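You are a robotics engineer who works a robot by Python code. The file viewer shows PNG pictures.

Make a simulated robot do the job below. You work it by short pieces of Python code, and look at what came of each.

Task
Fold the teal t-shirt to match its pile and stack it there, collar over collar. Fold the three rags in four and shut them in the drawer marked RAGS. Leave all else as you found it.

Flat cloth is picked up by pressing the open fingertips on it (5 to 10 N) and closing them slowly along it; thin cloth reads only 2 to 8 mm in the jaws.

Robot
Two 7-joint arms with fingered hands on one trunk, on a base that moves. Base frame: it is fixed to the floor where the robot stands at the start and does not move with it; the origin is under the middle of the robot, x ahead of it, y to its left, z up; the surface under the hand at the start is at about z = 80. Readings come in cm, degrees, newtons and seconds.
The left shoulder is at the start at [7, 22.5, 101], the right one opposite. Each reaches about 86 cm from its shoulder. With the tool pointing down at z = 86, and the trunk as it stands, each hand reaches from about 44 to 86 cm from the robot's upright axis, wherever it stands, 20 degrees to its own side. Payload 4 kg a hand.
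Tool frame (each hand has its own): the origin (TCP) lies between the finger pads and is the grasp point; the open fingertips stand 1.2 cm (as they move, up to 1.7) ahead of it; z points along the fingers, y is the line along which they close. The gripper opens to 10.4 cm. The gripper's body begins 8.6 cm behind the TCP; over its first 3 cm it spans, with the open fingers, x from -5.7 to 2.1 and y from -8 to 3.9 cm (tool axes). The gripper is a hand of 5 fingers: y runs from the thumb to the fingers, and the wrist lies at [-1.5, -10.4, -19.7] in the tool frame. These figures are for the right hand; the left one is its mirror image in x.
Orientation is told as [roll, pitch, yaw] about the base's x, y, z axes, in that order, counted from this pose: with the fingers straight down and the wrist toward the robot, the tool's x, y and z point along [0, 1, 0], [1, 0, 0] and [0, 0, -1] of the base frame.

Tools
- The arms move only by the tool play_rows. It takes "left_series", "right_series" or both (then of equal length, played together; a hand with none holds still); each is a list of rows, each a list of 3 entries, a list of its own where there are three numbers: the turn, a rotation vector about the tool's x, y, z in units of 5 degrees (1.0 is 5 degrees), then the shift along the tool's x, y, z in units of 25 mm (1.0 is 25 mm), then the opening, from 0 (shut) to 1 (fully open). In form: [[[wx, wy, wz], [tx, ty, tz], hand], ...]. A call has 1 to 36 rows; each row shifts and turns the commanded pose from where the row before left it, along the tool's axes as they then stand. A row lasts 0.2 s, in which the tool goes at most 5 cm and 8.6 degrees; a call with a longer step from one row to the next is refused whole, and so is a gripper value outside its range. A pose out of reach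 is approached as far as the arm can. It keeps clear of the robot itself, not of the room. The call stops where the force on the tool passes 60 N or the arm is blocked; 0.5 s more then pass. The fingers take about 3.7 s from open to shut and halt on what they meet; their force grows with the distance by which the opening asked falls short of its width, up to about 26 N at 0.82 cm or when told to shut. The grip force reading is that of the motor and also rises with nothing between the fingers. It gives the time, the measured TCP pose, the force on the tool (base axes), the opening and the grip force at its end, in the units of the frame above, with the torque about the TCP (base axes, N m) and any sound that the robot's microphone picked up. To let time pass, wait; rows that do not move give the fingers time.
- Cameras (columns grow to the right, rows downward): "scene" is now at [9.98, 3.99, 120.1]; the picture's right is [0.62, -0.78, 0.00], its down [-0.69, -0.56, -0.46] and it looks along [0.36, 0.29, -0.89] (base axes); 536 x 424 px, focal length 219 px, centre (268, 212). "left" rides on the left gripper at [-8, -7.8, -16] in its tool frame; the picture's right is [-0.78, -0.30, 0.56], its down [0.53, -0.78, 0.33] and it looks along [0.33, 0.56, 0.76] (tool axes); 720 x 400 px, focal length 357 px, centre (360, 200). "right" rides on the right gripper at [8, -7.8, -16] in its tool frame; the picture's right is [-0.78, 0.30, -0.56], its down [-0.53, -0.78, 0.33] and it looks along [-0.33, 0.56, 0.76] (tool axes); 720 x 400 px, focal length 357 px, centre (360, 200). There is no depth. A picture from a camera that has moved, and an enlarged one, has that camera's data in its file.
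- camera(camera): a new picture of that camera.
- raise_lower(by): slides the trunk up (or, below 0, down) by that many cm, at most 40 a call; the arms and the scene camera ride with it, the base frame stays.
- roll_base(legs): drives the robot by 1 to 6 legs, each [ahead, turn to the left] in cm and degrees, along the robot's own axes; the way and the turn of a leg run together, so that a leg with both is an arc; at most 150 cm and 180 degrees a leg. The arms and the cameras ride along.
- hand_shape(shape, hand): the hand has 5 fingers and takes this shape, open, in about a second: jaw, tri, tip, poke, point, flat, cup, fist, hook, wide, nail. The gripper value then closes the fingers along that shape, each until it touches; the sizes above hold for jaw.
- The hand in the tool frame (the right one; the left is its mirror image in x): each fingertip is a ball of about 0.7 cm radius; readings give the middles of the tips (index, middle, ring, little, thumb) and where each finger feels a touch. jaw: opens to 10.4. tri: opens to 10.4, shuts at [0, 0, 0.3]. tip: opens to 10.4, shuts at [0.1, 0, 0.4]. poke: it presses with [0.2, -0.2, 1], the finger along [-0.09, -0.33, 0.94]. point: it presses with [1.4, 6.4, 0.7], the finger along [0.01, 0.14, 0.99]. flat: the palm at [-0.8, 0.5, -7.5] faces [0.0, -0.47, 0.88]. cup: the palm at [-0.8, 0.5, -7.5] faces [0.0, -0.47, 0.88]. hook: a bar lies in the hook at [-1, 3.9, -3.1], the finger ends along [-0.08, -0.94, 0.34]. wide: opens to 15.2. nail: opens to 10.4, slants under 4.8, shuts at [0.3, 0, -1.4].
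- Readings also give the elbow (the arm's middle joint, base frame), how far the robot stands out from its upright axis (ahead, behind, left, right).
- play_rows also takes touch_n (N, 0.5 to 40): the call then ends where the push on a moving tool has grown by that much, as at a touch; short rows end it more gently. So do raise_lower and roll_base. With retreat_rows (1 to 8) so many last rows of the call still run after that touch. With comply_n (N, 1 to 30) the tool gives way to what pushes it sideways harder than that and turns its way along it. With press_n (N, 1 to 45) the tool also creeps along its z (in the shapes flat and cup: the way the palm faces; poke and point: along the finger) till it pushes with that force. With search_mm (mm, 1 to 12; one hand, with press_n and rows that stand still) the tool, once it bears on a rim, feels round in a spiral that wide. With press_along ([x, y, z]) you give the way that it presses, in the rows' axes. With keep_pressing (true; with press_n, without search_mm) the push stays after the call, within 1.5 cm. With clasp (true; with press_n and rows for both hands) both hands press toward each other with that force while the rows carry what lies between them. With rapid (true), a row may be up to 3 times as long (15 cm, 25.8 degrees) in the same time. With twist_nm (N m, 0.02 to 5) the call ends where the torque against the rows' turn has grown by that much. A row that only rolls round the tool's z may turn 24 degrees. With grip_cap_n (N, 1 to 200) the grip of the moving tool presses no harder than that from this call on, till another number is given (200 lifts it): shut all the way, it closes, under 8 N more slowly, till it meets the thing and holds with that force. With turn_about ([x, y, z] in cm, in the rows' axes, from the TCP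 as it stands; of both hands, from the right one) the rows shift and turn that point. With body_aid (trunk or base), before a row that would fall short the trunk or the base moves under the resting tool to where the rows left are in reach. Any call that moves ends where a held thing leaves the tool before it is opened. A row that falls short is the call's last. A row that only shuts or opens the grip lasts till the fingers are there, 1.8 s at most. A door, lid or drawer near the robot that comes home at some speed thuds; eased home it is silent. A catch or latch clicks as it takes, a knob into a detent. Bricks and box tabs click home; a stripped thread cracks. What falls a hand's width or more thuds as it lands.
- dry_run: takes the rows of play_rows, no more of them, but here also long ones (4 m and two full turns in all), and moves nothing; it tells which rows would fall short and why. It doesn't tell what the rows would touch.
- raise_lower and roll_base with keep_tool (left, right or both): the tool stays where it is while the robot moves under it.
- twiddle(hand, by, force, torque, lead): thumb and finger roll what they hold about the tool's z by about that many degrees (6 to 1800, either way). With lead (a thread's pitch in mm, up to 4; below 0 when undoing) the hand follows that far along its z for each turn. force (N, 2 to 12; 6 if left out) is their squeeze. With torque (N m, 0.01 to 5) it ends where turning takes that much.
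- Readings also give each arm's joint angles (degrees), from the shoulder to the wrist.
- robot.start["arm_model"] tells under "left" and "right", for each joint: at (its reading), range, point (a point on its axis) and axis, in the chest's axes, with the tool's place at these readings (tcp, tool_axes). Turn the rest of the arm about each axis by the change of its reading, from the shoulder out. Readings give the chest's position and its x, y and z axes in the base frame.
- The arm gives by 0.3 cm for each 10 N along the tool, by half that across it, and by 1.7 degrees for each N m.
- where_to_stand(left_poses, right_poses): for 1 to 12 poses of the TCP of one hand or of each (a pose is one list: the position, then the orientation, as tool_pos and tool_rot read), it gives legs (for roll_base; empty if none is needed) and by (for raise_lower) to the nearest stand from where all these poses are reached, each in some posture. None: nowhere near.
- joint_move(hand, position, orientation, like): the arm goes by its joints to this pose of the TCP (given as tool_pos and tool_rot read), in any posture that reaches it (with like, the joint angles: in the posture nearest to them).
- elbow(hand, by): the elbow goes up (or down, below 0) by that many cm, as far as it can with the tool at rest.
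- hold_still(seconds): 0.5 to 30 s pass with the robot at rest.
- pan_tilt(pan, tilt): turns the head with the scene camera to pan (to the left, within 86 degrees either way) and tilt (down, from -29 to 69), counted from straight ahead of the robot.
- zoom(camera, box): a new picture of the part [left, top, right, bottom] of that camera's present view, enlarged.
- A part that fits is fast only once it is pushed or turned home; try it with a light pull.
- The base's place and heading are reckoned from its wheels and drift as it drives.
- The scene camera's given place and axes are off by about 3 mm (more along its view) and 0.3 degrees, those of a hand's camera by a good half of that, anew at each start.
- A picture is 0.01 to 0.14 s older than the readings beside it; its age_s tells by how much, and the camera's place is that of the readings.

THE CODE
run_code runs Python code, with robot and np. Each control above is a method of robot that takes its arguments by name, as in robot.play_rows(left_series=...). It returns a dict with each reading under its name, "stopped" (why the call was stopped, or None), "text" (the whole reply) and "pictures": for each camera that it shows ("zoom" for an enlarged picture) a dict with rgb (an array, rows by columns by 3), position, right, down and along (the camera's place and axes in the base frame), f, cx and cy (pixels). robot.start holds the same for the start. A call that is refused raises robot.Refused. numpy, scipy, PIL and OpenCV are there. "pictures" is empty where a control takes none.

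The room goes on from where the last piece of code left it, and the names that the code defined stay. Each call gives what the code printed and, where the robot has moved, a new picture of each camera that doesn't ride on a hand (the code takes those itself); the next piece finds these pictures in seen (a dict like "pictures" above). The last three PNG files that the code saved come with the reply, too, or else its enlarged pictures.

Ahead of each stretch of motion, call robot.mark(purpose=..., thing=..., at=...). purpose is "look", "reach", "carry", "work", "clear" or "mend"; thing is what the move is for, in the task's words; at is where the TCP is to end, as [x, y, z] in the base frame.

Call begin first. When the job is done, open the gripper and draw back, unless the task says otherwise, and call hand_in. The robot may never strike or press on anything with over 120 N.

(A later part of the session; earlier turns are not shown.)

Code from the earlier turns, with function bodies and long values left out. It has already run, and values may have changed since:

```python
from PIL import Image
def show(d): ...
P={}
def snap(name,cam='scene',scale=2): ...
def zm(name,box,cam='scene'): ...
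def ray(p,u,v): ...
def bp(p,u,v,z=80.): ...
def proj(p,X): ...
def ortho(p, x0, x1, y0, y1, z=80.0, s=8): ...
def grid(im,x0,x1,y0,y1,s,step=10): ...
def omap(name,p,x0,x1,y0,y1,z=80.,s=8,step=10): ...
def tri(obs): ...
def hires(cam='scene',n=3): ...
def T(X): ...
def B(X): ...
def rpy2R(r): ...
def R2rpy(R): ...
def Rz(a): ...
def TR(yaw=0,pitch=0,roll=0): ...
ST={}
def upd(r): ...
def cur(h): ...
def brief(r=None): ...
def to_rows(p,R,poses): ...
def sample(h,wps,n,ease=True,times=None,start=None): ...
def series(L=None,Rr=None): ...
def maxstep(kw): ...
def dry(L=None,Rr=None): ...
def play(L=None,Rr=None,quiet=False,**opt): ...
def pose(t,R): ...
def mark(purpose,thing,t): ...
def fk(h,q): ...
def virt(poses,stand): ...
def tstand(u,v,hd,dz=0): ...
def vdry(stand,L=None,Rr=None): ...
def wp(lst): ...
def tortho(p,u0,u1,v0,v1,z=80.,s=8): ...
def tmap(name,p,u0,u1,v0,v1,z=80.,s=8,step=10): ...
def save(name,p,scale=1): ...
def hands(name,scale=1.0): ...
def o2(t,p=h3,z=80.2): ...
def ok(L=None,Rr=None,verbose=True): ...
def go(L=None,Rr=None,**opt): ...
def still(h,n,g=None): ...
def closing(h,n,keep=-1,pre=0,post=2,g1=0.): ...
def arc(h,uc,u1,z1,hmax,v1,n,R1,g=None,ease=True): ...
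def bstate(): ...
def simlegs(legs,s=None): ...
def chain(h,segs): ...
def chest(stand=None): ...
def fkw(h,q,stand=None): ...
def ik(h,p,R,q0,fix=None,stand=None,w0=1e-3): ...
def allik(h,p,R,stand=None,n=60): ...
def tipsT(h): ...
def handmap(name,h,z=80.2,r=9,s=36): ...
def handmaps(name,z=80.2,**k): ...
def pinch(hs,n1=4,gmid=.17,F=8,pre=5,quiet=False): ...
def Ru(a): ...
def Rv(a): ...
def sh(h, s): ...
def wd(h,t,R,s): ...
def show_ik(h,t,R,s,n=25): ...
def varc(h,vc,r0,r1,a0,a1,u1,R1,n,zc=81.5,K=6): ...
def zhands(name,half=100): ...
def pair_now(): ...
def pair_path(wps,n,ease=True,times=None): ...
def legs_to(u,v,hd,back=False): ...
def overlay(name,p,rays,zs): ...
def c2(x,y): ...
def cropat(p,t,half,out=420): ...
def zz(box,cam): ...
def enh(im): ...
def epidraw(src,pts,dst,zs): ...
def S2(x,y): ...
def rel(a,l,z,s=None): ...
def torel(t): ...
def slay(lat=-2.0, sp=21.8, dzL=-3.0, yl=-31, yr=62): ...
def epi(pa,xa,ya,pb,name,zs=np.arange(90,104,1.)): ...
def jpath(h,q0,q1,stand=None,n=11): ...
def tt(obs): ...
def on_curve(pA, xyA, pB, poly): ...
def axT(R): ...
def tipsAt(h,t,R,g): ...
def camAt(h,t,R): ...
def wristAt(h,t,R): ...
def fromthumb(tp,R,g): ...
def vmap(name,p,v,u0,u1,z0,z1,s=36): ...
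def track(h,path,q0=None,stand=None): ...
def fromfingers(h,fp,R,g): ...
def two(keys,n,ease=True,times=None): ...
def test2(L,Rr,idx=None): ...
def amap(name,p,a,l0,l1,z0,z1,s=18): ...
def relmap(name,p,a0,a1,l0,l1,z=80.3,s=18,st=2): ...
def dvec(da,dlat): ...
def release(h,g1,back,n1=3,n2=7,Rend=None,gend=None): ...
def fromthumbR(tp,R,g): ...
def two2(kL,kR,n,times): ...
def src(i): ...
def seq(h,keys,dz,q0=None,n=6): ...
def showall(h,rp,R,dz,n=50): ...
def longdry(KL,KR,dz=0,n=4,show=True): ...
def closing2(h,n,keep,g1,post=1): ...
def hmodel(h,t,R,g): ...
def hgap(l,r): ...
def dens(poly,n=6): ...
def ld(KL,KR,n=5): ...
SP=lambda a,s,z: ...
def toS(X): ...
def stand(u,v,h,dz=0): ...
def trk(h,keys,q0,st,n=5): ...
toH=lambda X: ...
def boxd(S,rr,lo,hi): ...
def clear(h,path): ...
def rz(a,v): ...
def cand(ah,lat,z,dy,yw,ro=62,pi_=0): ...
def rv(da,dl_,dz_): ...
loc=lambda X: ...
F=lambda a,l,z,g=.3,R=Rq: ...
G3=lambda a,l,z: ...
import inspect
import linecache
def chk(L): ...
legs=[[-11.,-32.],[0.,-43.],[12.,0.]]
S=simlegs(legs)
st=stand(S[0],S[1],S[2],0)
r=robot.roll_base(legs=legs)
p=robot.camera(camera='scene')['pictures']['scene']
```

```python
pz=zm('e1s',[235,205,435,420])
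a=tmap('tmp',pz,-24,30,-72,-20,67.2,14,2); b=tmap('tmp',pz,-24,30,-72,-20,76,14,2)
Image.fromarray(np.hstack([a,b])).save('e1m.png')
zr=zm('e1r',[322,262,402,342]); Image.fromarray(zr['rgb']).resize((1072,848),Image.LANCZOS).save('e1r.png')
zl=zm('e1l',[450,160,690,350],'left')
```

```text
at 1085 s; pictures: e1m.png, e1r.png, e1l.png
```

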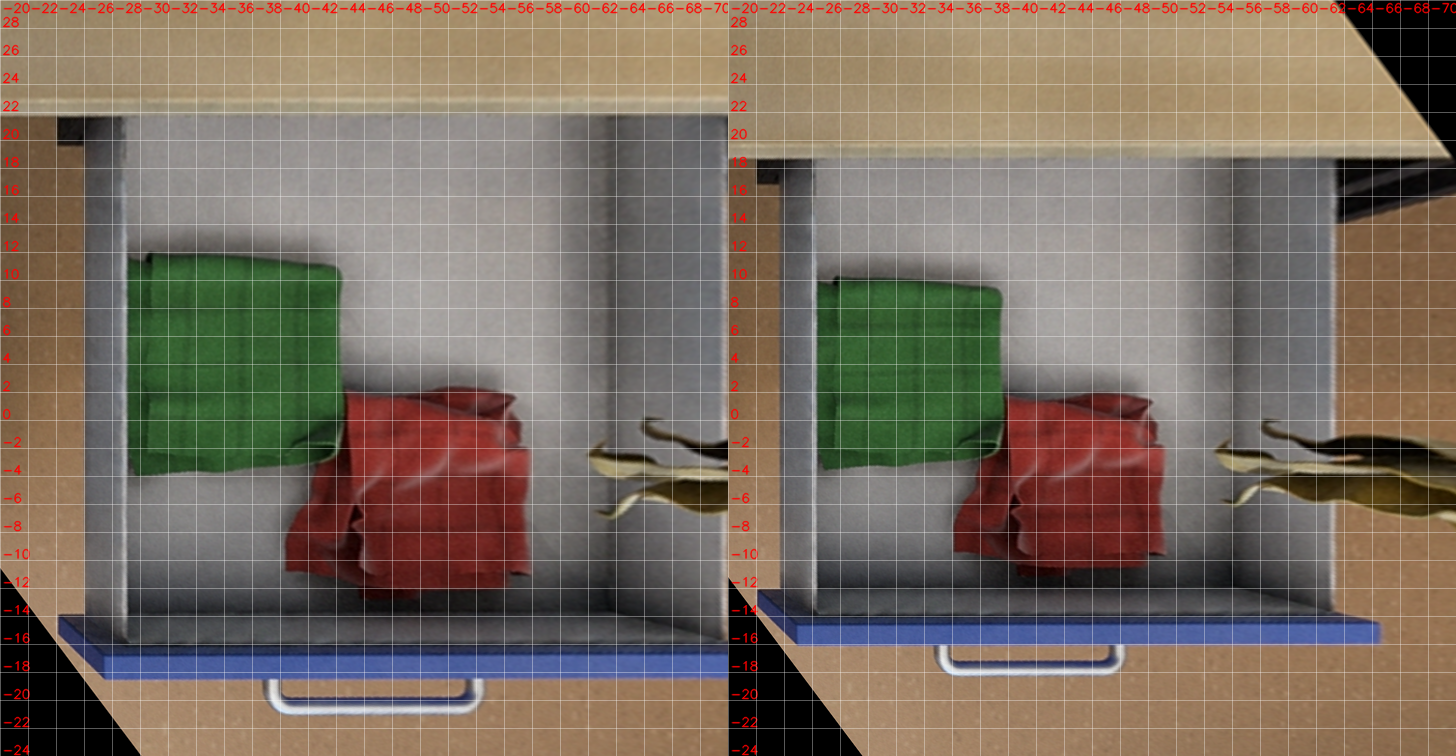

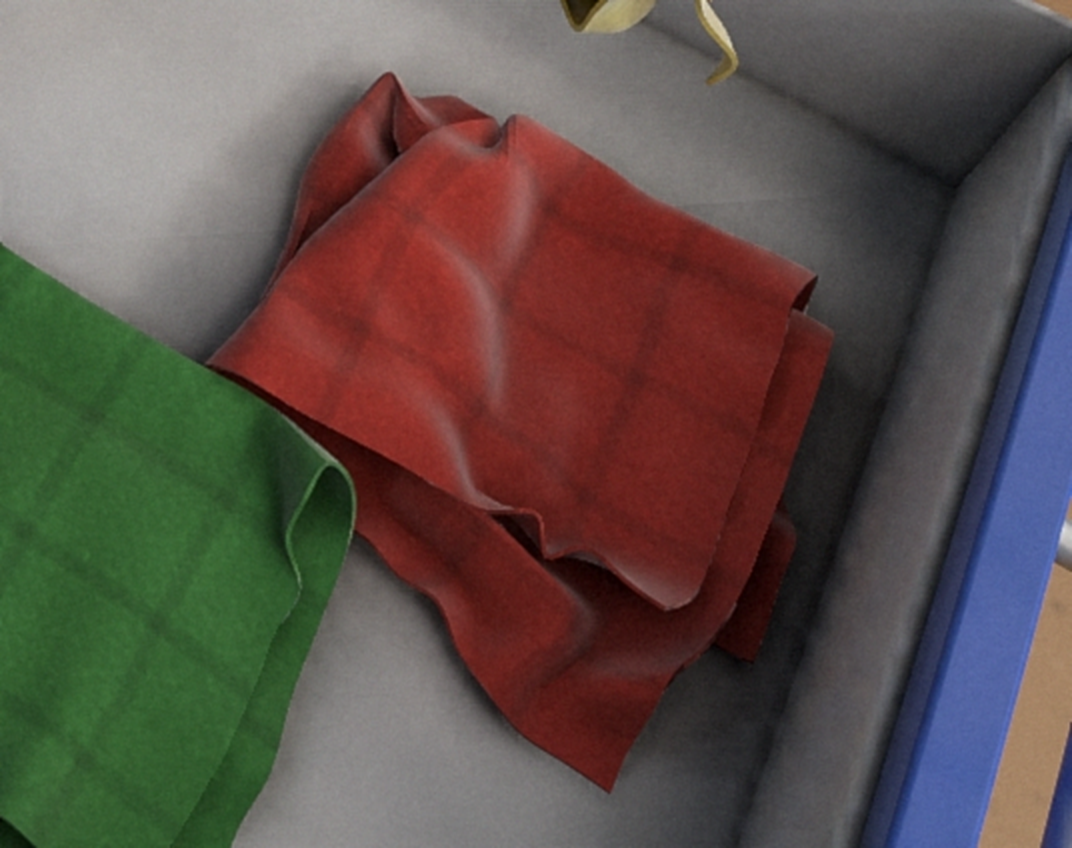

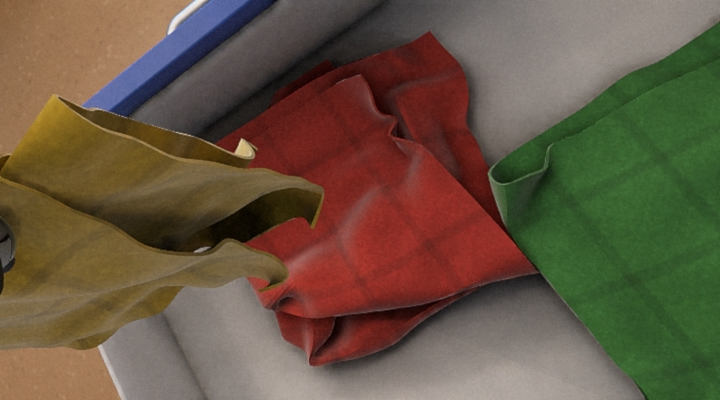

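```python
BOX={'table':((18.3,-90,76),(95,90,80)),'lwall':((-14,-26.5,66),(30,-25.8,76.2)),'rwall':((-14,-64.0,66),(30,-63.2,76.2)),'front':((-16,-66,65),(-13.8,-24,77.3)),'floor':((-14,-64,60),(30,-26,67))}
for vr in (-56.8,-57.3):
  for ue in (13.5,14.5):
    for pl_,rl,prr,rr_ in [(-26,13,5,0),(-30,16,10,4),(-30,16,10,-4),(-34,14,14,3)]:
        RLx=TR(-180,pl_,rl); RRx=TR(-2,prr,rr_); tl=np.array([ue,vr+8.3,70.]); tr_=np.array([ue,vr,70.])
        cl=clear('left',[(B(tl),RLx,0),(B(tl+[.8,0,0]),RLx,.2)]); cr=clear('right',[(B(tr_),RRx,0),(B(tr_+[.8,0,0]),RRx,.2)])
        print(vr,ue,(pl_,rl,prr,rr_),'L table',cl['table'],'floor',cl['floor'],'R table',cr['table'],'rwall',cr['rwall'],'floor',cr['floor'],'gap',hgap((tl,RLx,0),(tr_,RRx,0))[0],hgap((tl,RLx,.2),(tr_,RRx,.2))[0])
```

```text
-56.8 13.5 (-26, 13, 5, 0) L table 1.0 floor 1.1 R table 0.1 rwall 0.7 floor 1.8 gap 0.9 0.9
-56.8 13.5 (-30, 16, 10, 4) L table 1.3 floor 0.9 R table 0.5 rwall 0.3 floor 1.6 gap 1.4 1.4
-56.8 13.5 (-30, 16, 10, -4) L table 1.3 floor 0.9 R table 0.3 rwall 1.1 floor 1.6 gap 1.0 1.0
-56.8 13.5 (-34, 14, 14, 3) L table 1.8 floor 0.9 R table 0.7 rwall 0.4 floor 1.5 gap 1.3 1.3
-56.8 14.5 (-26, 13, 5, 0) L table 0.0 floor 1.1 R table -0.7 rwall 0.7 floor 1.8 gap 0.9 0.9
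-56.8 14.5 (-30, 16, 10, 4) L table 0.4 floor 0.9 R table -0.4 rwall 0.3 floor 1.6 gap 1.4 1.4
-56.8 14.5 (-30, 16, 10, -4) L table 0.4 floor 0.9 R table -0.4 rwall 1.1 floor 1.6 gap 1.0 1.0
-56.8 14.5 (-34, 14, 14, 3) L table 0.8 floor 0.9 R table -0.1 rwall 0.4 floor 1.5 gap 1.3 1.3
-57.3 13.5 (-26, 13, 5, 0) L table 1.0 floor 1.1 R table 0.1 rwall 0.2 floor 1.8 gap 0.9 0.9
-57.3 13.5 (-30, 16, 10, 4) L table 1.3 floor 0.9 R table 0.5 rwall -0.2 floor 1.6 gap 1.4 1.4
-57.3 13.5 (-30, 16, 10, -4) L table 1.3 floor 0.9 R table 0.3 rwall 0.6 floor 1.6 gap 1.0 1.0
-57.3 13.5 (-34, 14, 14, 3) L table 1.8 floor 0.9 R table 0.7 rwall -0.1 floor 1.5 gap 1.3 1.3
-57.3 14.5 (-26, 13, 5, 0) L table 0.0 floor 1.1 R table -0.7 rwall 0.2 floor 1.8 gap 0.9 0.9
-57.3 14.5 (-30, 16, 10, 4) L table 0.4 floor 0.9 R table -0.4 rwall -0.2 floor 1.6 gap 1.4 1.4
-57.3 14.5 (-30, 16, 10, -4) L table 0.4 floor 0.9 R table -0.4 rwall 0.6 floor 1.6 gap 1.0 1.0
-57.3 14.5 (-34, 14, 14, 3) L table 0.8 floor 0.9 R table -0.1 rwall -0.1 floor 1.5 gap 1.3 1.3
at 1085 s; pictures: none, as the robot has not moved
```

```python
s1=zm('e2s',[350,190,440,280]); l1=zm('e2l',[330,180,560,350],'left'); r1=zm('e2r',[60,170,400,400],'right')
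```

```text
at 1085 s; pictures: e2s.png, e2l.png, e2r.png
```

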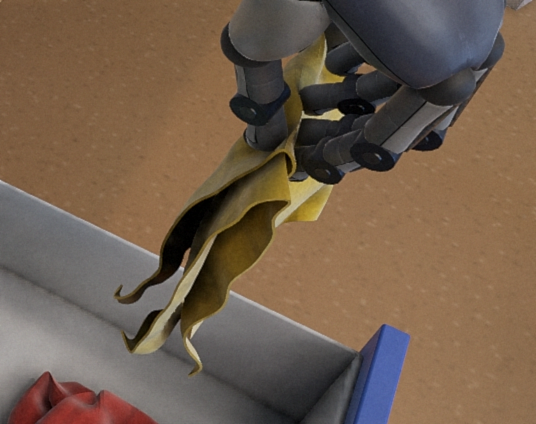

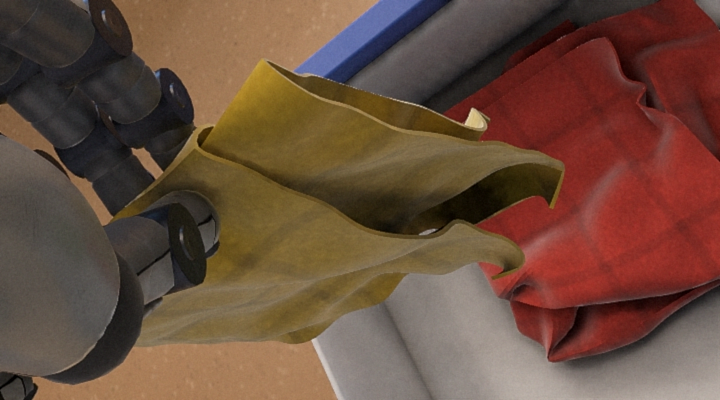

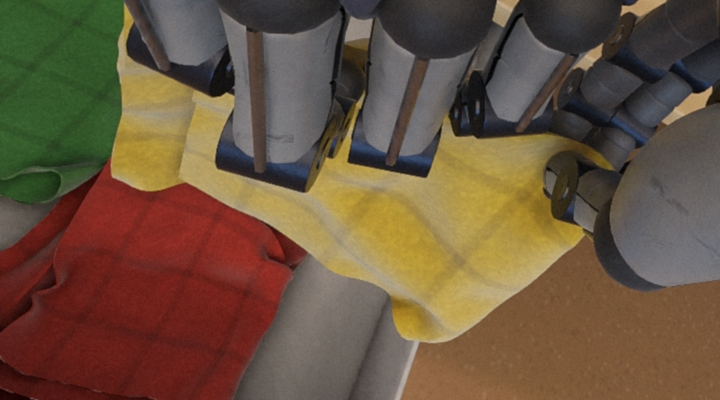

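```python
for nm,a,b in [('L4 corner',(121,286),(492,279)),('L3 corner',(123,332),(553,208)),('L2 corner',(189,375),(478,110)),('crease inner',(289,201),(265,60))]:
    X=tt([(s1,*a),(l1,*b)]); print(nm,X[0].round(1),np.round(X[1],0).tolist())
X=tt([(s1,316,220),(r1,430,342)]); print('far',X[0].round(1),np.round(X[1],0).tolist())
X=tt([(s1,189,375),(r1,112,178)]); print('L2',X[0].round(1),np.round(X[1],0).tolist())
print(T(cur('left')[0]),T(cur('right')[0]))
```

```text
L4 corner [ -0.4 -48.4  88.3] [[4.0, 0.0], [6.0, 5.0]]
L3 corner [ -1.3 -45.6  88.4] [[3.0, 0.0], [4.0, 3.0]]
L2 corner [ -5.  -46.   87.6] [[10.0, -0.0], [12.0, 7.0]]
crease inner [ -4.3 -45.1 100.9] [[5.0, -2.0], [8.0, 3.0]]
far [ -7.3 -59.9  87.5] [[-0.0, -0.0], [-0.0, 0.0]]
L2 [ -5.1 -46.2  86.8] [[7.0, 7.0], [11.0, -8.0]]
[ -3.41 -49.19 100.43] [ -3.58 -57.49 100.45]
at 1085 s; pictures: none, as the robot has not moved
```

```python
vr=-56.7
for ue,ze in ((14.5,70.3),(15.3,70.6),(16,70.8)):
    for pl_,rl,prr,rr_ in [(-34,14,22,0),(-40,14,28,0),(-46,14,34,0),(-40,17,28,-3)]:
        RLx=TR(-180,pl_,rl); RRx=TR(-2,prr,rr_); tl=np.array([ue,vr+8.3,ze]); tr_=np.array([ue,vr,ze-.3])
        cl=clear('left',[(B(tl),RLx,0),(B(tl+[.5,0,0]),RLx,.2)]); cr=clear('right',[(B(tr_),RRx,0),(B(tr_+[.5,0,0]),RRx,.2)])
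        print(ue,ze,(pl_,rl,prr,rr_),'L table',cl['table'],'floor',cl['floor'],'R table',cr['table'],'rwall',cr['rwall'],'floor',cr['floor'],'front',cr['front'],'gap',hgap((tl,RLx,0),(tr_,RRx,0))[0],hgap((tl,RLx,.2),(tr_,RRx,.2))[0])
```

```text
14.5 70.3 (-34, 14, 22, 0) L table 1.1 floor 1.2 R table 0.5 rwall 0.9 floor 1.3 front 9.3 gap 2.1 2.1
14.5 70.3 (-40, 14, 28, 0) L table 1.7 floor 1.0 R table 0.7 rwall 0.9 floor 1.1 front 7.1 gap 2.1 2.1
14.5 70.3 (-46, 14, 34, 0) L table 2.3 floor 0.9 R table 1.1 rwall 0.9 floor 1.0 front 5.2 gap 2.1 2.1
14.5 70.3 (-40, 17, 28, -3) L table 1.6 floor 1.0 R table 0.7 rwall 1.2 floor 1.1 front 7.2 gap 1.9 1.9
15.3 70.6 (-34, 14, 22, 0) L table 0.3 floor 1.5 R table -0.4 rwall 0.9 floor 1.6 front 10.1 gap 2.1 2.1
15.3 70.6 (-40, 14, 28, 0) L table 0.9 floor 1.3 R table -0.1 rwall 0.9 floor 1.4 front 8.0 gap 2.1 2.1
15.3 70.6 (-46, 14, 34, 0) L table 1.5 floor 1.2 R table 0.3 rwall 0.9 floor 1.3 front 6.1 gap 2.1 2.1
15.3 70.6 (-40, 17, 28, -3) L table 0.8 floor 1.3 R table -0.1 rwall 1.2 floor 1.4 front 8.0 gap 1.9 1.9
16 70.8 (-34, 14, 22, 0) L table -0.4 floor 1.7 R table -1.0 rwall 0.9 floor 1.8 front 10.8 gap 2.1 2.1
16 70.8 (-40, 14, 28, 0) L table 0.2 floor 1.5 R table -0.5 rwall 0.9 floor 1.6 front 8.7 gap 2.1 2.1
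16 70.8 (-46, 14, 34, 0) L table 0.8 floor 1.4 R table -0.4 rwall 0.9 floor 1.5 front 6.8 gap 2.1 2.1
16 70.8 (-40, 17, 28, -3) L table 0.1 floor 1.5 R table -0.6 rwall 1.2 floor 1.6 front 8.7 gap 1.9 1.9
at 1085 s; pictures: none, as the robot has not moved
```

```python
vc=-52.55; dv=(0,1,0)
keys=[((-3.0,vc,92),dv,8.35,TR(-180,4,13),TR(-2,-4,0)),
      ((-2.2,vc,85.5),dv,8.35,TR(-180,11,13),TR(-2,-11,0)),
      ((-0.4,vc,82.7),dv,8.35,TR(-180,12,13),TR(-2,-13,0)),
      ((2.4,vc,80.2),dv,8.35,TR(-180,10,13),TR(-2,-13,0)),
      ((5.8,vc,77.2),dv,8.35,TR(-180,2,13),TR(-2,-9,0)),
      ((9.4,vc,73.5),dv,8.35,TR(-180,-11,14),TR(-2,-2,0)),
      ((12.3,vc,70.1),dv,8.35,TR(-180,-22,15),TR(-2,5,0))]
L,Rr=two(keys,32,times=[1.6,2.8,3.6,4.7,6,7.5,8.8])
print(test2(L,Rr),clear('left',L),clear('right',Rr),[hgap((T(a[0]),a[1],0),(T(b[0]),b[1],0))[0] for a,b in zip(L,Rr)][::3])
L,Rr=two(keys[:3],14,times=[1.6,2.8,3.6])
r=go(L,Rr)
pz=zm('e3s',[290,215,420,345])
hands('e3')
```

```text
left [[76, 20, -76, 92, 94, -58, -43], [64, 27, -75, 89, 97, -52, -60], [67, 27, -85, 87, 82, -57, -54], [68, 25, -91, 85, 73, -59, -51]] elb z [103, 97, 98, 98] maxerr 0.0
right [[83, 36, -78, 83, 98, -69, -29], [78, 23, -85, 72, 90, -65, -28], [68, 16, -82, 61, 91, -52, -36], [63, 12, -78, 54, 95, -45, -46]] elb z [107, 103, 98, 95] maxerr 0.0
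True {'table': 2.6, 'lwall': 10.6, 'rwall': 10.3, 'front': 12.4, 'floor': 1.6} {'table': 2.4, 'lwall': 20.7, 'rwall': 0.8, 'front': 12.5, 'floor': 2.0} [np.float64(2.0), np.float64(2.0), np.float64(2.1), np.float64(2.2), np.float64(2.2), np.float64(2.2), np.float64(2.1), np.float64(2.2), np.float64(2.2), np.float64(1.8), np.float64(1.7)]
t 1087.7 stopped None base [-7.38, 0.11, -54.0] chest z 110.27
  left T [ -0.39 -48.47  82.67] rot [ 13.  -11.8 180. ] F [-0.2, -1.2, -0.5] w 0.62 ff 17.1 elb [ 35. -23.  98.] q [65, 24, -74, 90, 96, -52, -55]
  right T [ -0.39 -56.76  82.62] rot [ 0.  12.6 -1.9] F [-1.0, -0.4, 0.2] w 0.37 ff 18.2 elb [-33. -42. 105.] q [79, 29, -82, 77, 91, -68, -28]
  > left joints allow a turn about the tool's z of: [90.0, -140.0]
  > right joints allow a turn about the tool's z of: [90.0, -60.0]
at 1088 s; pictures: scene, e3s.png, e3.png
```

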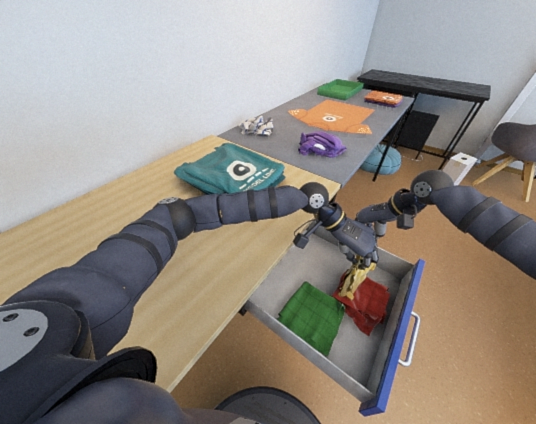

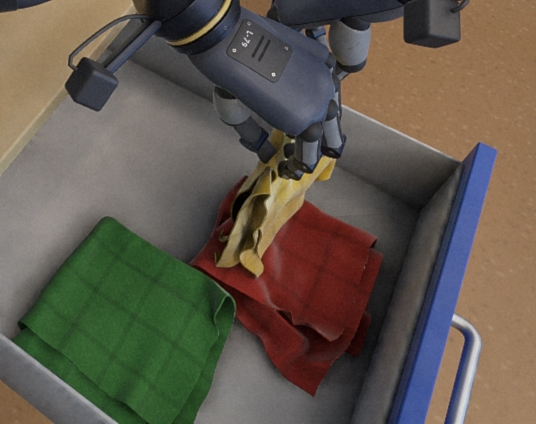

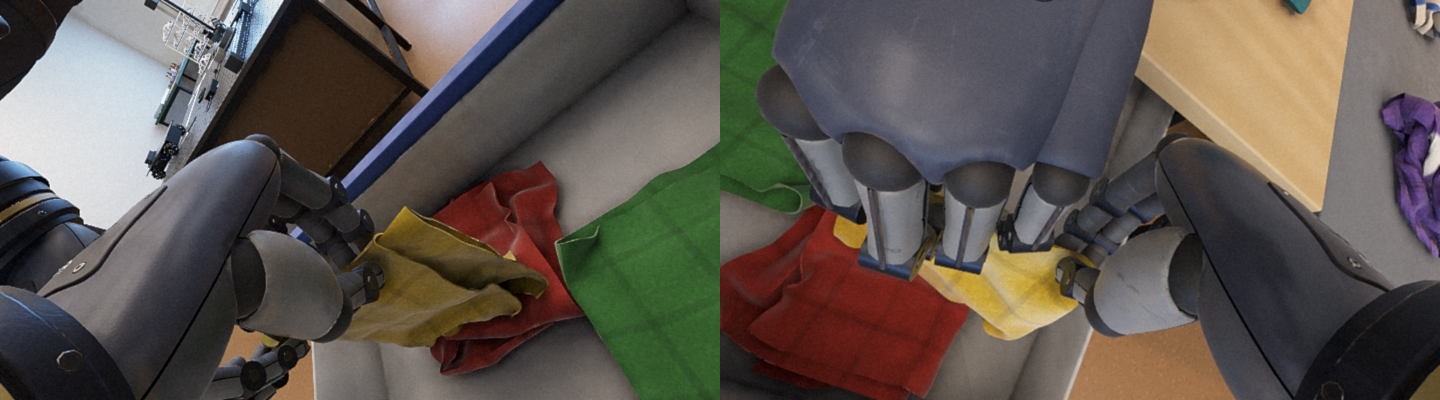

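```python
k2=keys[3:-1]+[((12.9,vc,70.1),dv,8.35,TR(-180,-22,15),TR(-2,5,0))]
L,Rr=two(k2,18,times=[1.1,2.4,3.9,5.3])
print(test2(L,Rr),clear('left',L),clear('right',Rr))
r=go(L,Rr)
pz=zm('e4s',[270,215,400,345])
hands('e4')
```

```text
left [[64, 27, -75, 89, 96, -53, -59], [66, 28, -81, 88, 88, -56, -57], [67, 27, -87, 87, 78, -58, -53], [67, 26, -90, 86, 72, -59, -52]] elb z [97, 98, 98, 98] maxerr 0.0
right [[77, 23, -84, 72, 89, -65, -28], [71, 18, -83, 65, 89, -57, -32], [66, 14, -80, 58, 91, -49, -40], [63, 11, -77, 53, 94, -46, -46]] elb z [103, 100, 97, 95] maxerr 0.0
True {'table': 2.0, 'lwall': 10.6, 'rwall': 10.3, 'front': 12.9, 'floor': 1.6} {'table': 1.8, 'lwall': 20.7, 'rwall': 0.8, 'front': 12.9, 'floor': 2.0}
t 1091.9 stopped None base [-7.38, 0.11, -54.0] chest z 110.29
  left T [ 12.91 -48.43  70.03] rot [ 14.8  21.6 180. ] F [2.1, -1.4, -0.7] w 0.62 ff 16.7 elb [ 36. -23.  99.] q [68, 26, -91, 85, 74, -58, -52]
  right T [ 12.9  -56.8   70.05] rot [-0.1 -4.4 -2. ] F [-0.2, 1.3, -0.5] w 0.37 ff 18.1 elb [-23. -40.  96.] q [63, 10, -78, 52, 94, -46, -46]
  > left joints allow a turn about the tool's z of: [60.0, -180.0]
  > right joints allow a turn about the tool's z of: [20.0, -20.0]
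at 1092 s; pictures: scene, e4s.png, e4.png
```

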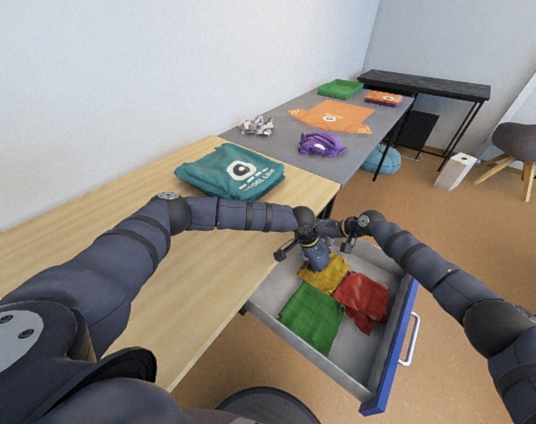

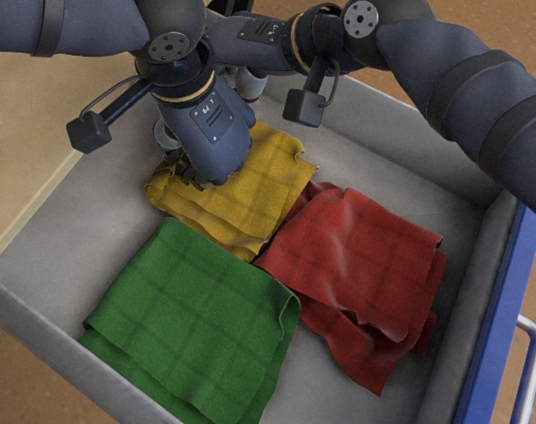

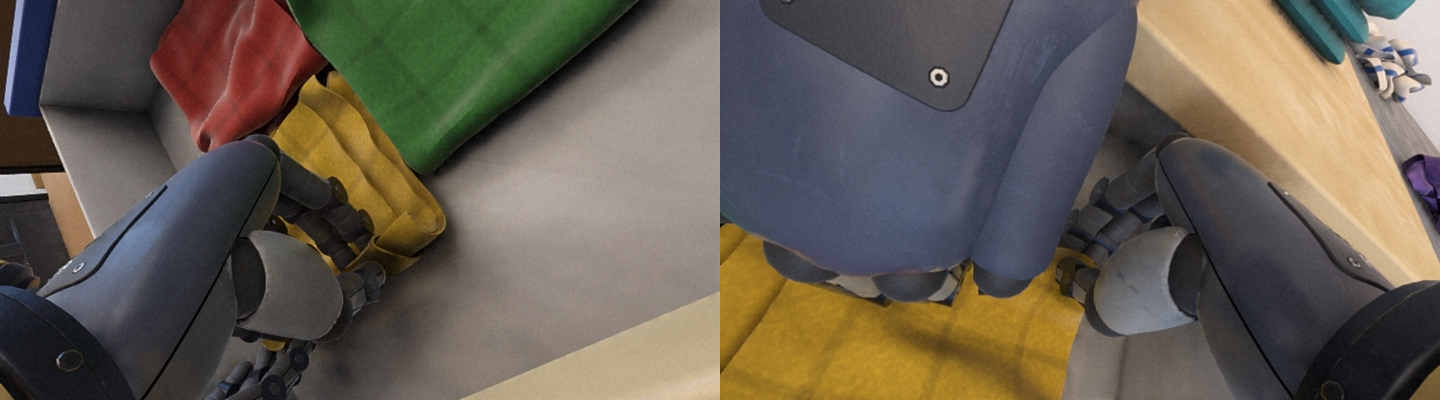

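```python
pl=T(cur('left')[0]); pr=T(cur('right')[0])
Rl1=TR(-180,-27,13); Rr1=TR(-2,8,0)
print(tipsT('left').round(1),tipsT('right').round(1))
fl=tipsT('left')[:2].mean(0)+[0,0,-.25]; tr0=tipsT('right')[4]+[0,0,-.5]
for sw in (0.6,1.0):
    L=chain('left',[([(fromfingers('left',fl,Rl1,.17),Rl1,.17)],6),([(fromfingers('left',fl+[sw,0,-.1],Rl1,.17),Rl1,.17)],3),([((13,-48.2,73.3),Rl1,.17),((11,-47,79),TR(-178,-22,12),.2),((10,-43,88),TR(-165,-8,8),.25)],11)])
    Rr=chain('right',[([(fromthumb(tr0,Rr1,.17),Rr1,.17)],6),([(fromthumb(tr0+[sw,0,-.1],Rr1,.17),Rr1,.17)],3),([((12.6,-56.7,73.3),Rr1,.17),((8,-56,79),TR(-4,8,0),.2),((-2,-54,87),TR(-10,8,0),.25)],11)])
    print(sw,clear('left',L),clear('right',Rr),min(hgap((T(a[0]),a[1],a[2]),(T(b[0]),b[1],b[2]))[0] for a,b in zip(L,Rr)))
zm('e4y',[300,245,360,305]); zm('e4l',[250,50,480,320],'left')
tmap('e4m',P['e4s'],-16,20,-66,-38,68,24,2)
```

```text
[[ 12.1 -47.9  69.2]
 [ 12.  -49.5  69.6]
 [ 12.1 -51.1  70.4]
 [ 11.5 -52.1  71.8]
 [ 13.3 -48.5  70.1]] [[ 14.1 -56.2  69.7]
 [ 13.8 -58.   69.7]
 [ 13.2 -59.6  69.9]
 [ 13.3 -61.2  71.3]
 [ 12.7 -56.8  70.1]]
0.6 {'table': 1.5, 'lwall': 10.8, 'rwall': 10.2, 'front': 18.9, 'floor': 1.1} {'table': -0.2, 'lwall': 20.6, 'rwall': 0.7, 'front': 12.6, 'floor': 1.7} 0.4
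1.0 {'table': 1.1, 'lwall': 10.8, 'rwall': 10.2, 'front': 18.9, 'floor': 1.1} {'table': -0.5, 'lwall': 20.6, 'rwall': 0.7, 'front': 12.6, 'floor': 1.7} 0.4
at 1092 s; pictures: e4y.png, e4l.png, e4m.png
```

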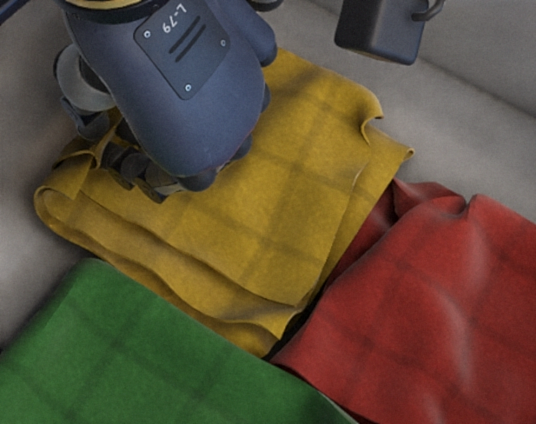

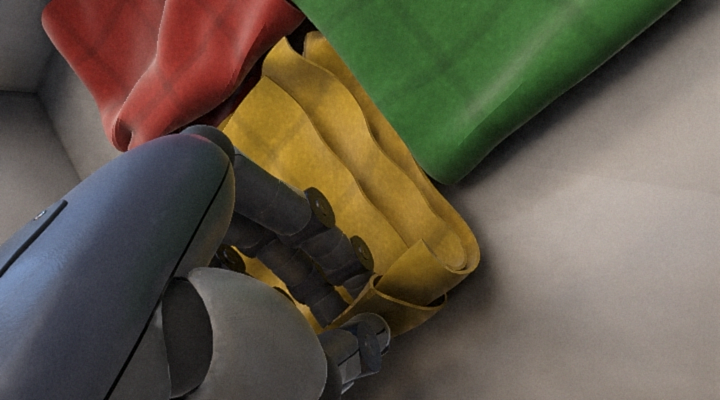

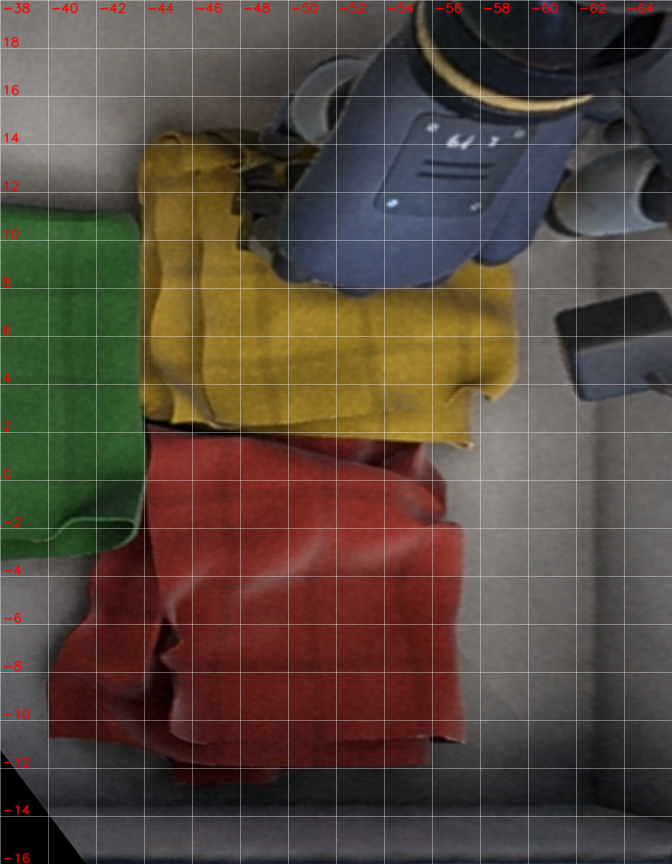

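```python
Rl1=TR(-180,-26,15); Rr1=TR(-2,10,0); Rr2=TR(-2,15,0); Rr3=TR(-2,24,0)
sw=.9
L=chain('left',[([(fromfingers('left',fl,Rl1,.17),Rl1,.17)],6),([(fromfingers('left',fl+[sw,0,-.1],Rl1,.17),Rl1,.17)],3),([((13.3,-47.8,73),TR(-180,-28,15),.17)],3),([((11.5,-46,79),TR(-178,-22,14),.2),((12,-40,88),TR(-160,-8,8),.25)],10)])
Rr=chain('right',[([(fromthumb(tr0,Rr1,.16),Rr1,.16)],6),([(fromthumb(tr0+[sw*.8,0,-.1],Rr2,.16),Rr2,.16)],3),([((13.2,-56.8,72.6),Rr3,.16)],3),([((8,-56.8,77.5),TR(-4,20,0),.2),((0,-56,86),TR(-10,10,0),.25)],10)])
print(test2(L,Rr),clear('left',L),clear('right',Rr))
print([hgap((T(a[0]),a[1],a[2]),(T(b[0]),b[1],b[2]))[0] for a,b in zip(L,Rr)])
print([clear('right',[b])['table'] for b in Rr])
```

```text
left [[69, 25, -93, 86, 71, -61, -49], [72, 25, -92, 90, 70, -65, -46], [77, 32, -85, 102, 79, -68, -34], [78, 42, -78, 115, 84, -67, -17]] elb z [99, 100, 103, 105] maxerr 0.0
right [[60, 10, -75, 51, 97, -43, -52], [53, 16, -64, 59, 107, -40, -65], [60, 31, -70, 78, 98, -42, -43], [69, 41, -72, 92, 92, -50, -23]] elb z [94, 91, 96, 101] maxerr 0.01
True {'table': 1.1, 'lwall': 10.6, 'rwall': 10.3, 'front': 19.2, 'floor': 1.1} {'table': 0.2, 'lwall': 20.1, 'rwall': 0.7, 'front': 9.1, 'floor': 1.7}
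[np.float64(1.6), np.float64(1.5), np.float64(1.4), np.float64(1.3), np.float64(1.2), np.float64(1.1), np.float64(1.3), np.float64(1.5), np.float64(1.8), np.float64(2.2), np.float64(2.7), np.float64(2.9), np.float64(3.3), np.float64(3.9), np.float64(4.4), np.float64(4.8), np.float64(5.1), np.float64(5.6), np.float64(6.4), np.float64(7.4), np.float64(8.5), np.float64(9.9)]
[1.6, 1.4, 1.2, 0.9, 0.7, 0.5, 0.4, 0.3, 0.2, 0.4, 1.2, 2.0, 3.3, 4.5, 5.9, 7.4, 8.9, 10.4, 11.9, 13.4, 14.9, 16.5]
at 1092 s; pictures: scene
```

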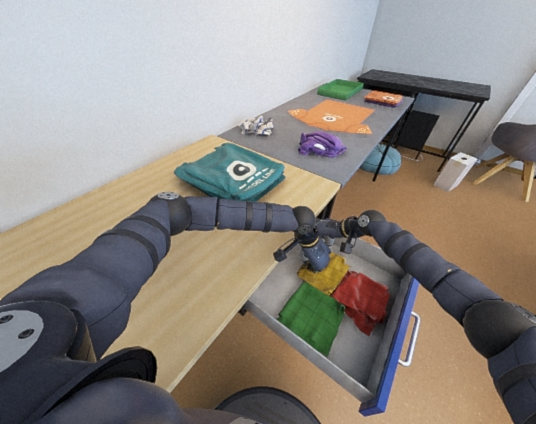

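```python
tr0=np.array([12.5,-56.8,69.3]); gq=.135
Rr=chain('right',[([(fromthumb(tr0,Rr1,gq),Rr1,gq)],6),([(fromthumb(tr0+[.7,0,-.15],Rr2,gq),Rr2,gq)],3),([((12.9,-56.8,72.4),Rr3,gq)],3),([((8,-56.8,77.5),TR(-4,20,0),.2),((0,-56,86),TR(-10,10,0),.25)],10)])
print(test2(L,Rr),clear('left',L),clear('right',Rr),min(hgap((T(a[0]),a[1],a[2]),(T(b[0]),b[1],b[2]))[0] for a,b in zip(L,Rr)))
assert clear('right',Rr)['table']>=.7
mark('clear','yellow rag',(0,-56,86))
r=go(L,Rr)
pz=zm('e5s',[270,215,400,345])
hands('e5')
```

```text
left [[69, 25, -93, 86, 71, -61, -49], [72, 25, -92, 90, 70, -65, -46], [77, 32, -85, 102, 79, -68, -34], [78, 42, -78, 115, 84, -67, -17]] elb z [99, 100, 103, 105] maxerr 0.0
right [[60, 10, -75, 51, 98, -43, -53], [53, 17, -64, 59, 107, -40, -66], [60, 31, -70, 78, 98, -42, -42], [69, 41, -72, 92, 92, -50, -23]] elb z [94, 91, 96, 101] maxerr 0.01
True {'table': 1.1, 'lwall': 10.6, 'rwall': 10.3, 'front': 19.2, 'floor': 1.1} {'table': 0.7, 'lwall': 20.0, 'rwall': 0.7, 'front': 8.7, 'floor': 1.3} 1.2
t 1097.4 stopped None base [-7.38, 0.11, -54.0] chest z 110.41
  left T [ 11.89 -39.92  87.97] rot [   8.4    8.2 -160. ] F [-0.6, 1.4, -2.0] w 2.49 ff 0.0 elb [ 43. -18. 105.] q [77, 42, -77, 116, 83, -68, -16]
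  right T [ -0.03 -55.93  85.98] rot [  0.2 -10.  -10.4] F [2.3, -0.4, -0.4] w 2.51 ff 0.0 elb [-40. -39. 102.] q [70, 42, -73, 92, 92, -49, -23]
  > left joints allow a turn about the tool's z of: [170.0, -160.0]
  > right joints allow a turn about the tool's z of: [180.0, -140.0]
at 1097 s; pictures: scene, e5s.png, e5.png
```

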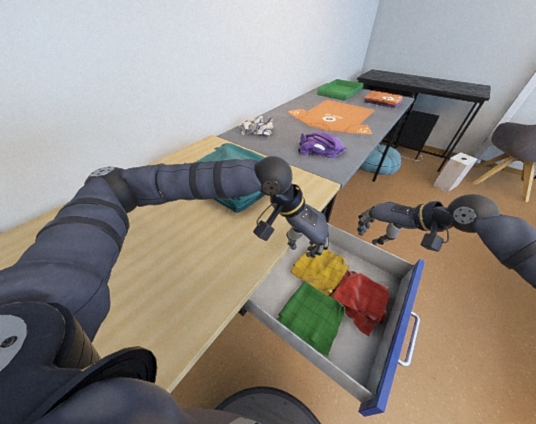

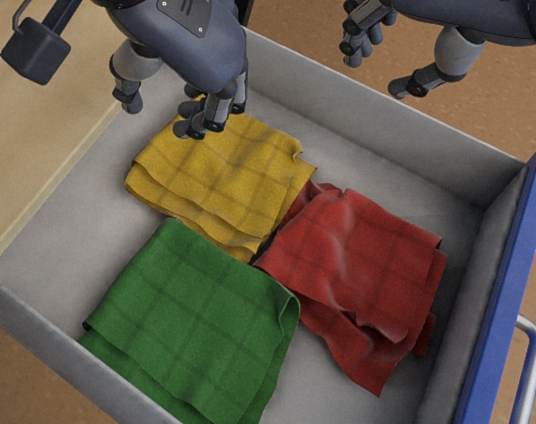

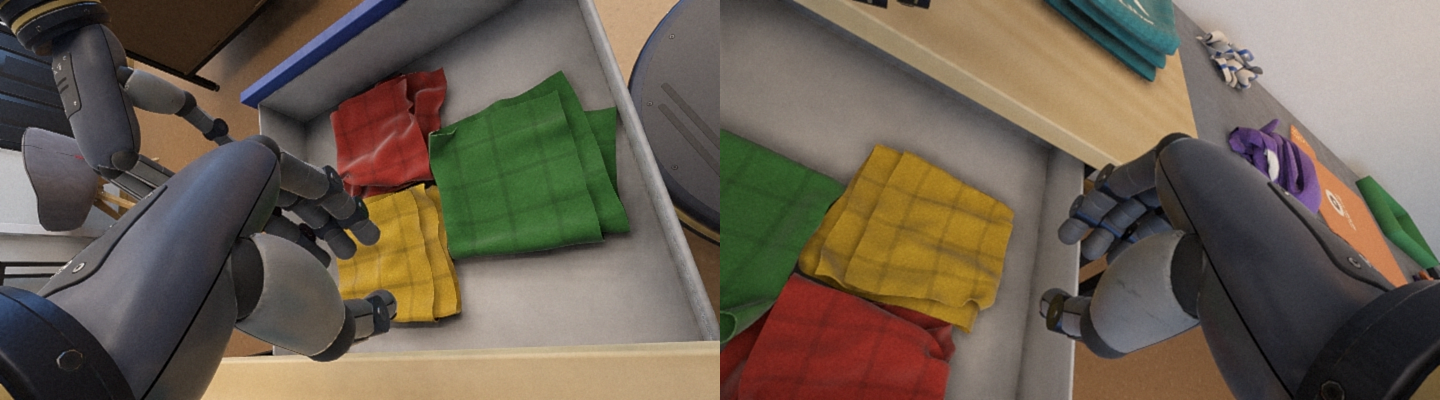

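```python
l5=zm('e5l',[310,50,660,340],'left'); r5=zm('e5r',[0,120,330,400],'right')
a=tmap('tmp',l5,-16,20,-64,-24,68,18,2); b=tmap('tmp',r5,-16,20,-64,-24,68,18,2)
Image.fromarray(np.hstack([a,b])).save('e5m.png')
l5g=zm('e5g',[410,55,650,275],'left'); Image.fromarray(l5g['rgb']).resize((1080,600),Image.LANCZOS).save('e5g.png')
l5r=zm('e5rr',[315,55,465,210],'left'); Image.fromarray(l5r['rgb']).resize((1080,600),Image.LANCZOS).save('e5rr.png')
```

```text
at 1097 s; pictures: e5m.png, e5g.png, e5rr.png
```

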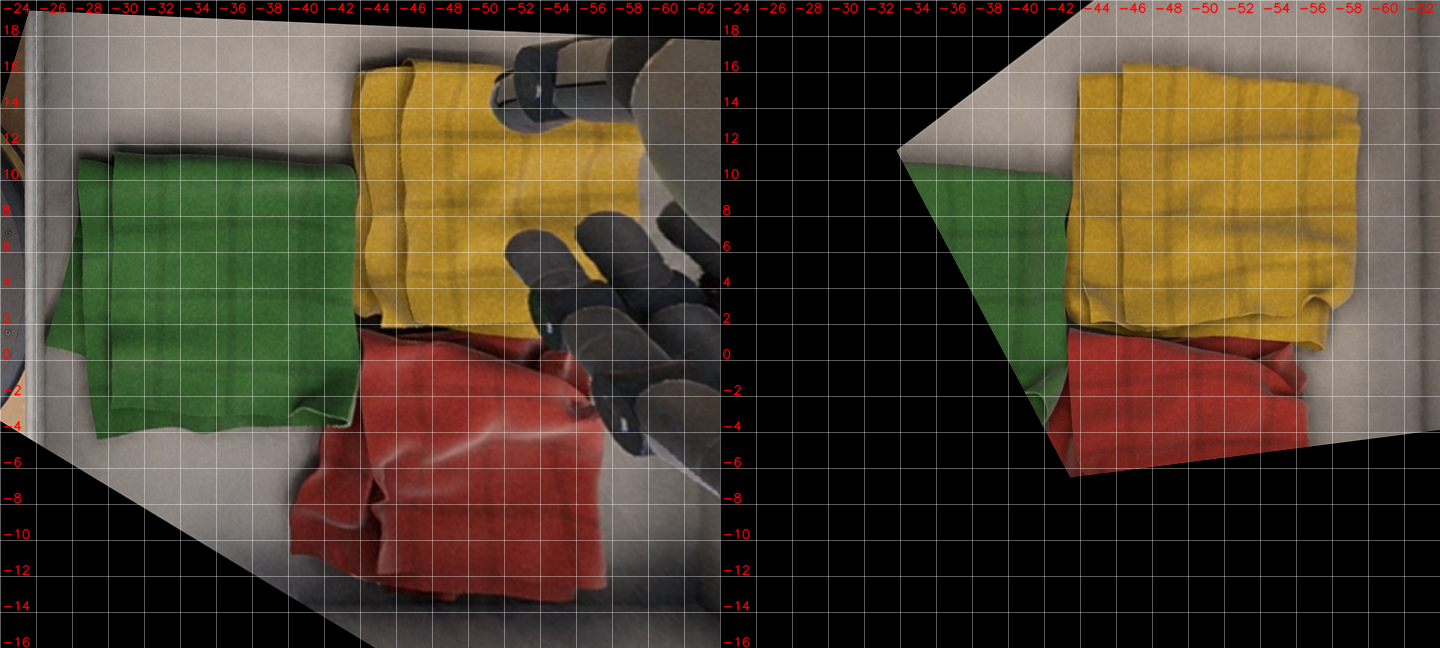

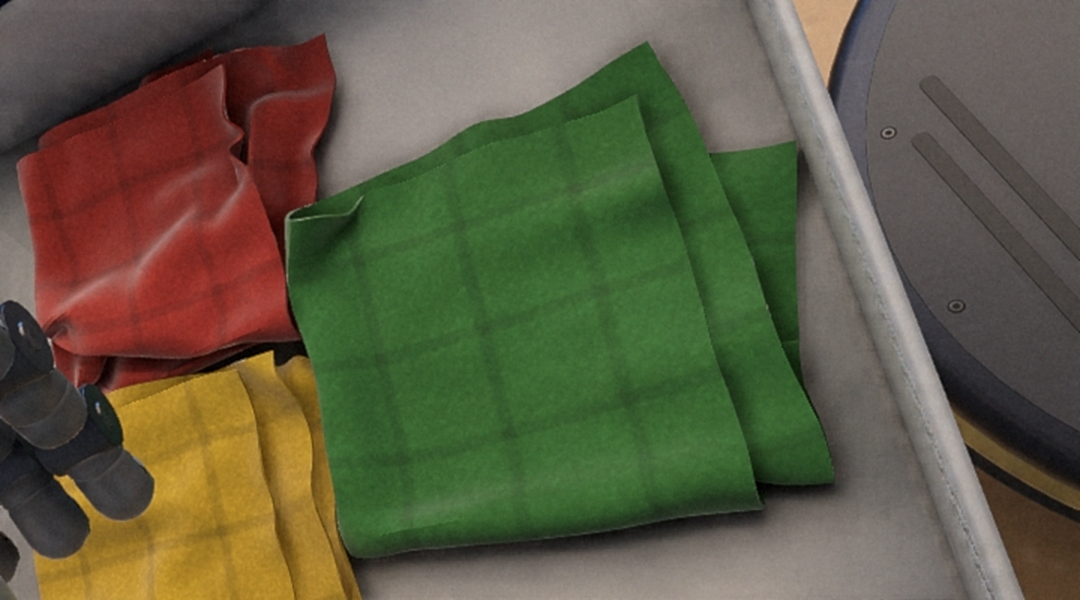

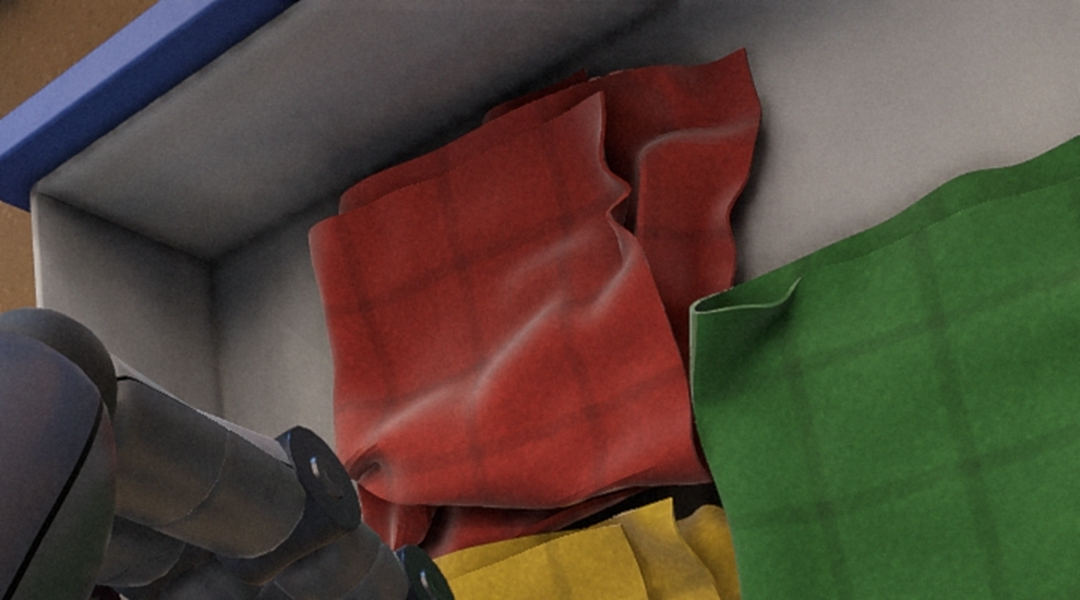

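```python
z=zm('e6a',[565,90,655,250],'left'); im=z['rgb'].astype(float); im=(255*(im/255)**0.6).astype(np.uint8); Image.fromarray(im).resize((1440,800),Image.LANCZOS).save('e6a.png')
for nm in ('k15s','k15b','d2s','d3s'):
    print(nm, nm in P)
Image.fromarray(np.hstack([P['k15s']['rgb'],P['d2s']['rgb'],P['d3s']['rgb']])).save('e6b.png')
Image.fromarray(np.hstack([P['k15L']['rgb'],P['d3L']['rgb']])).save('e6c.png')
```

```text
k15s True
k15b True
d2s True
d3s True
at 1097 s; pictures: e6a.png, e6b.png, e6c.png
```

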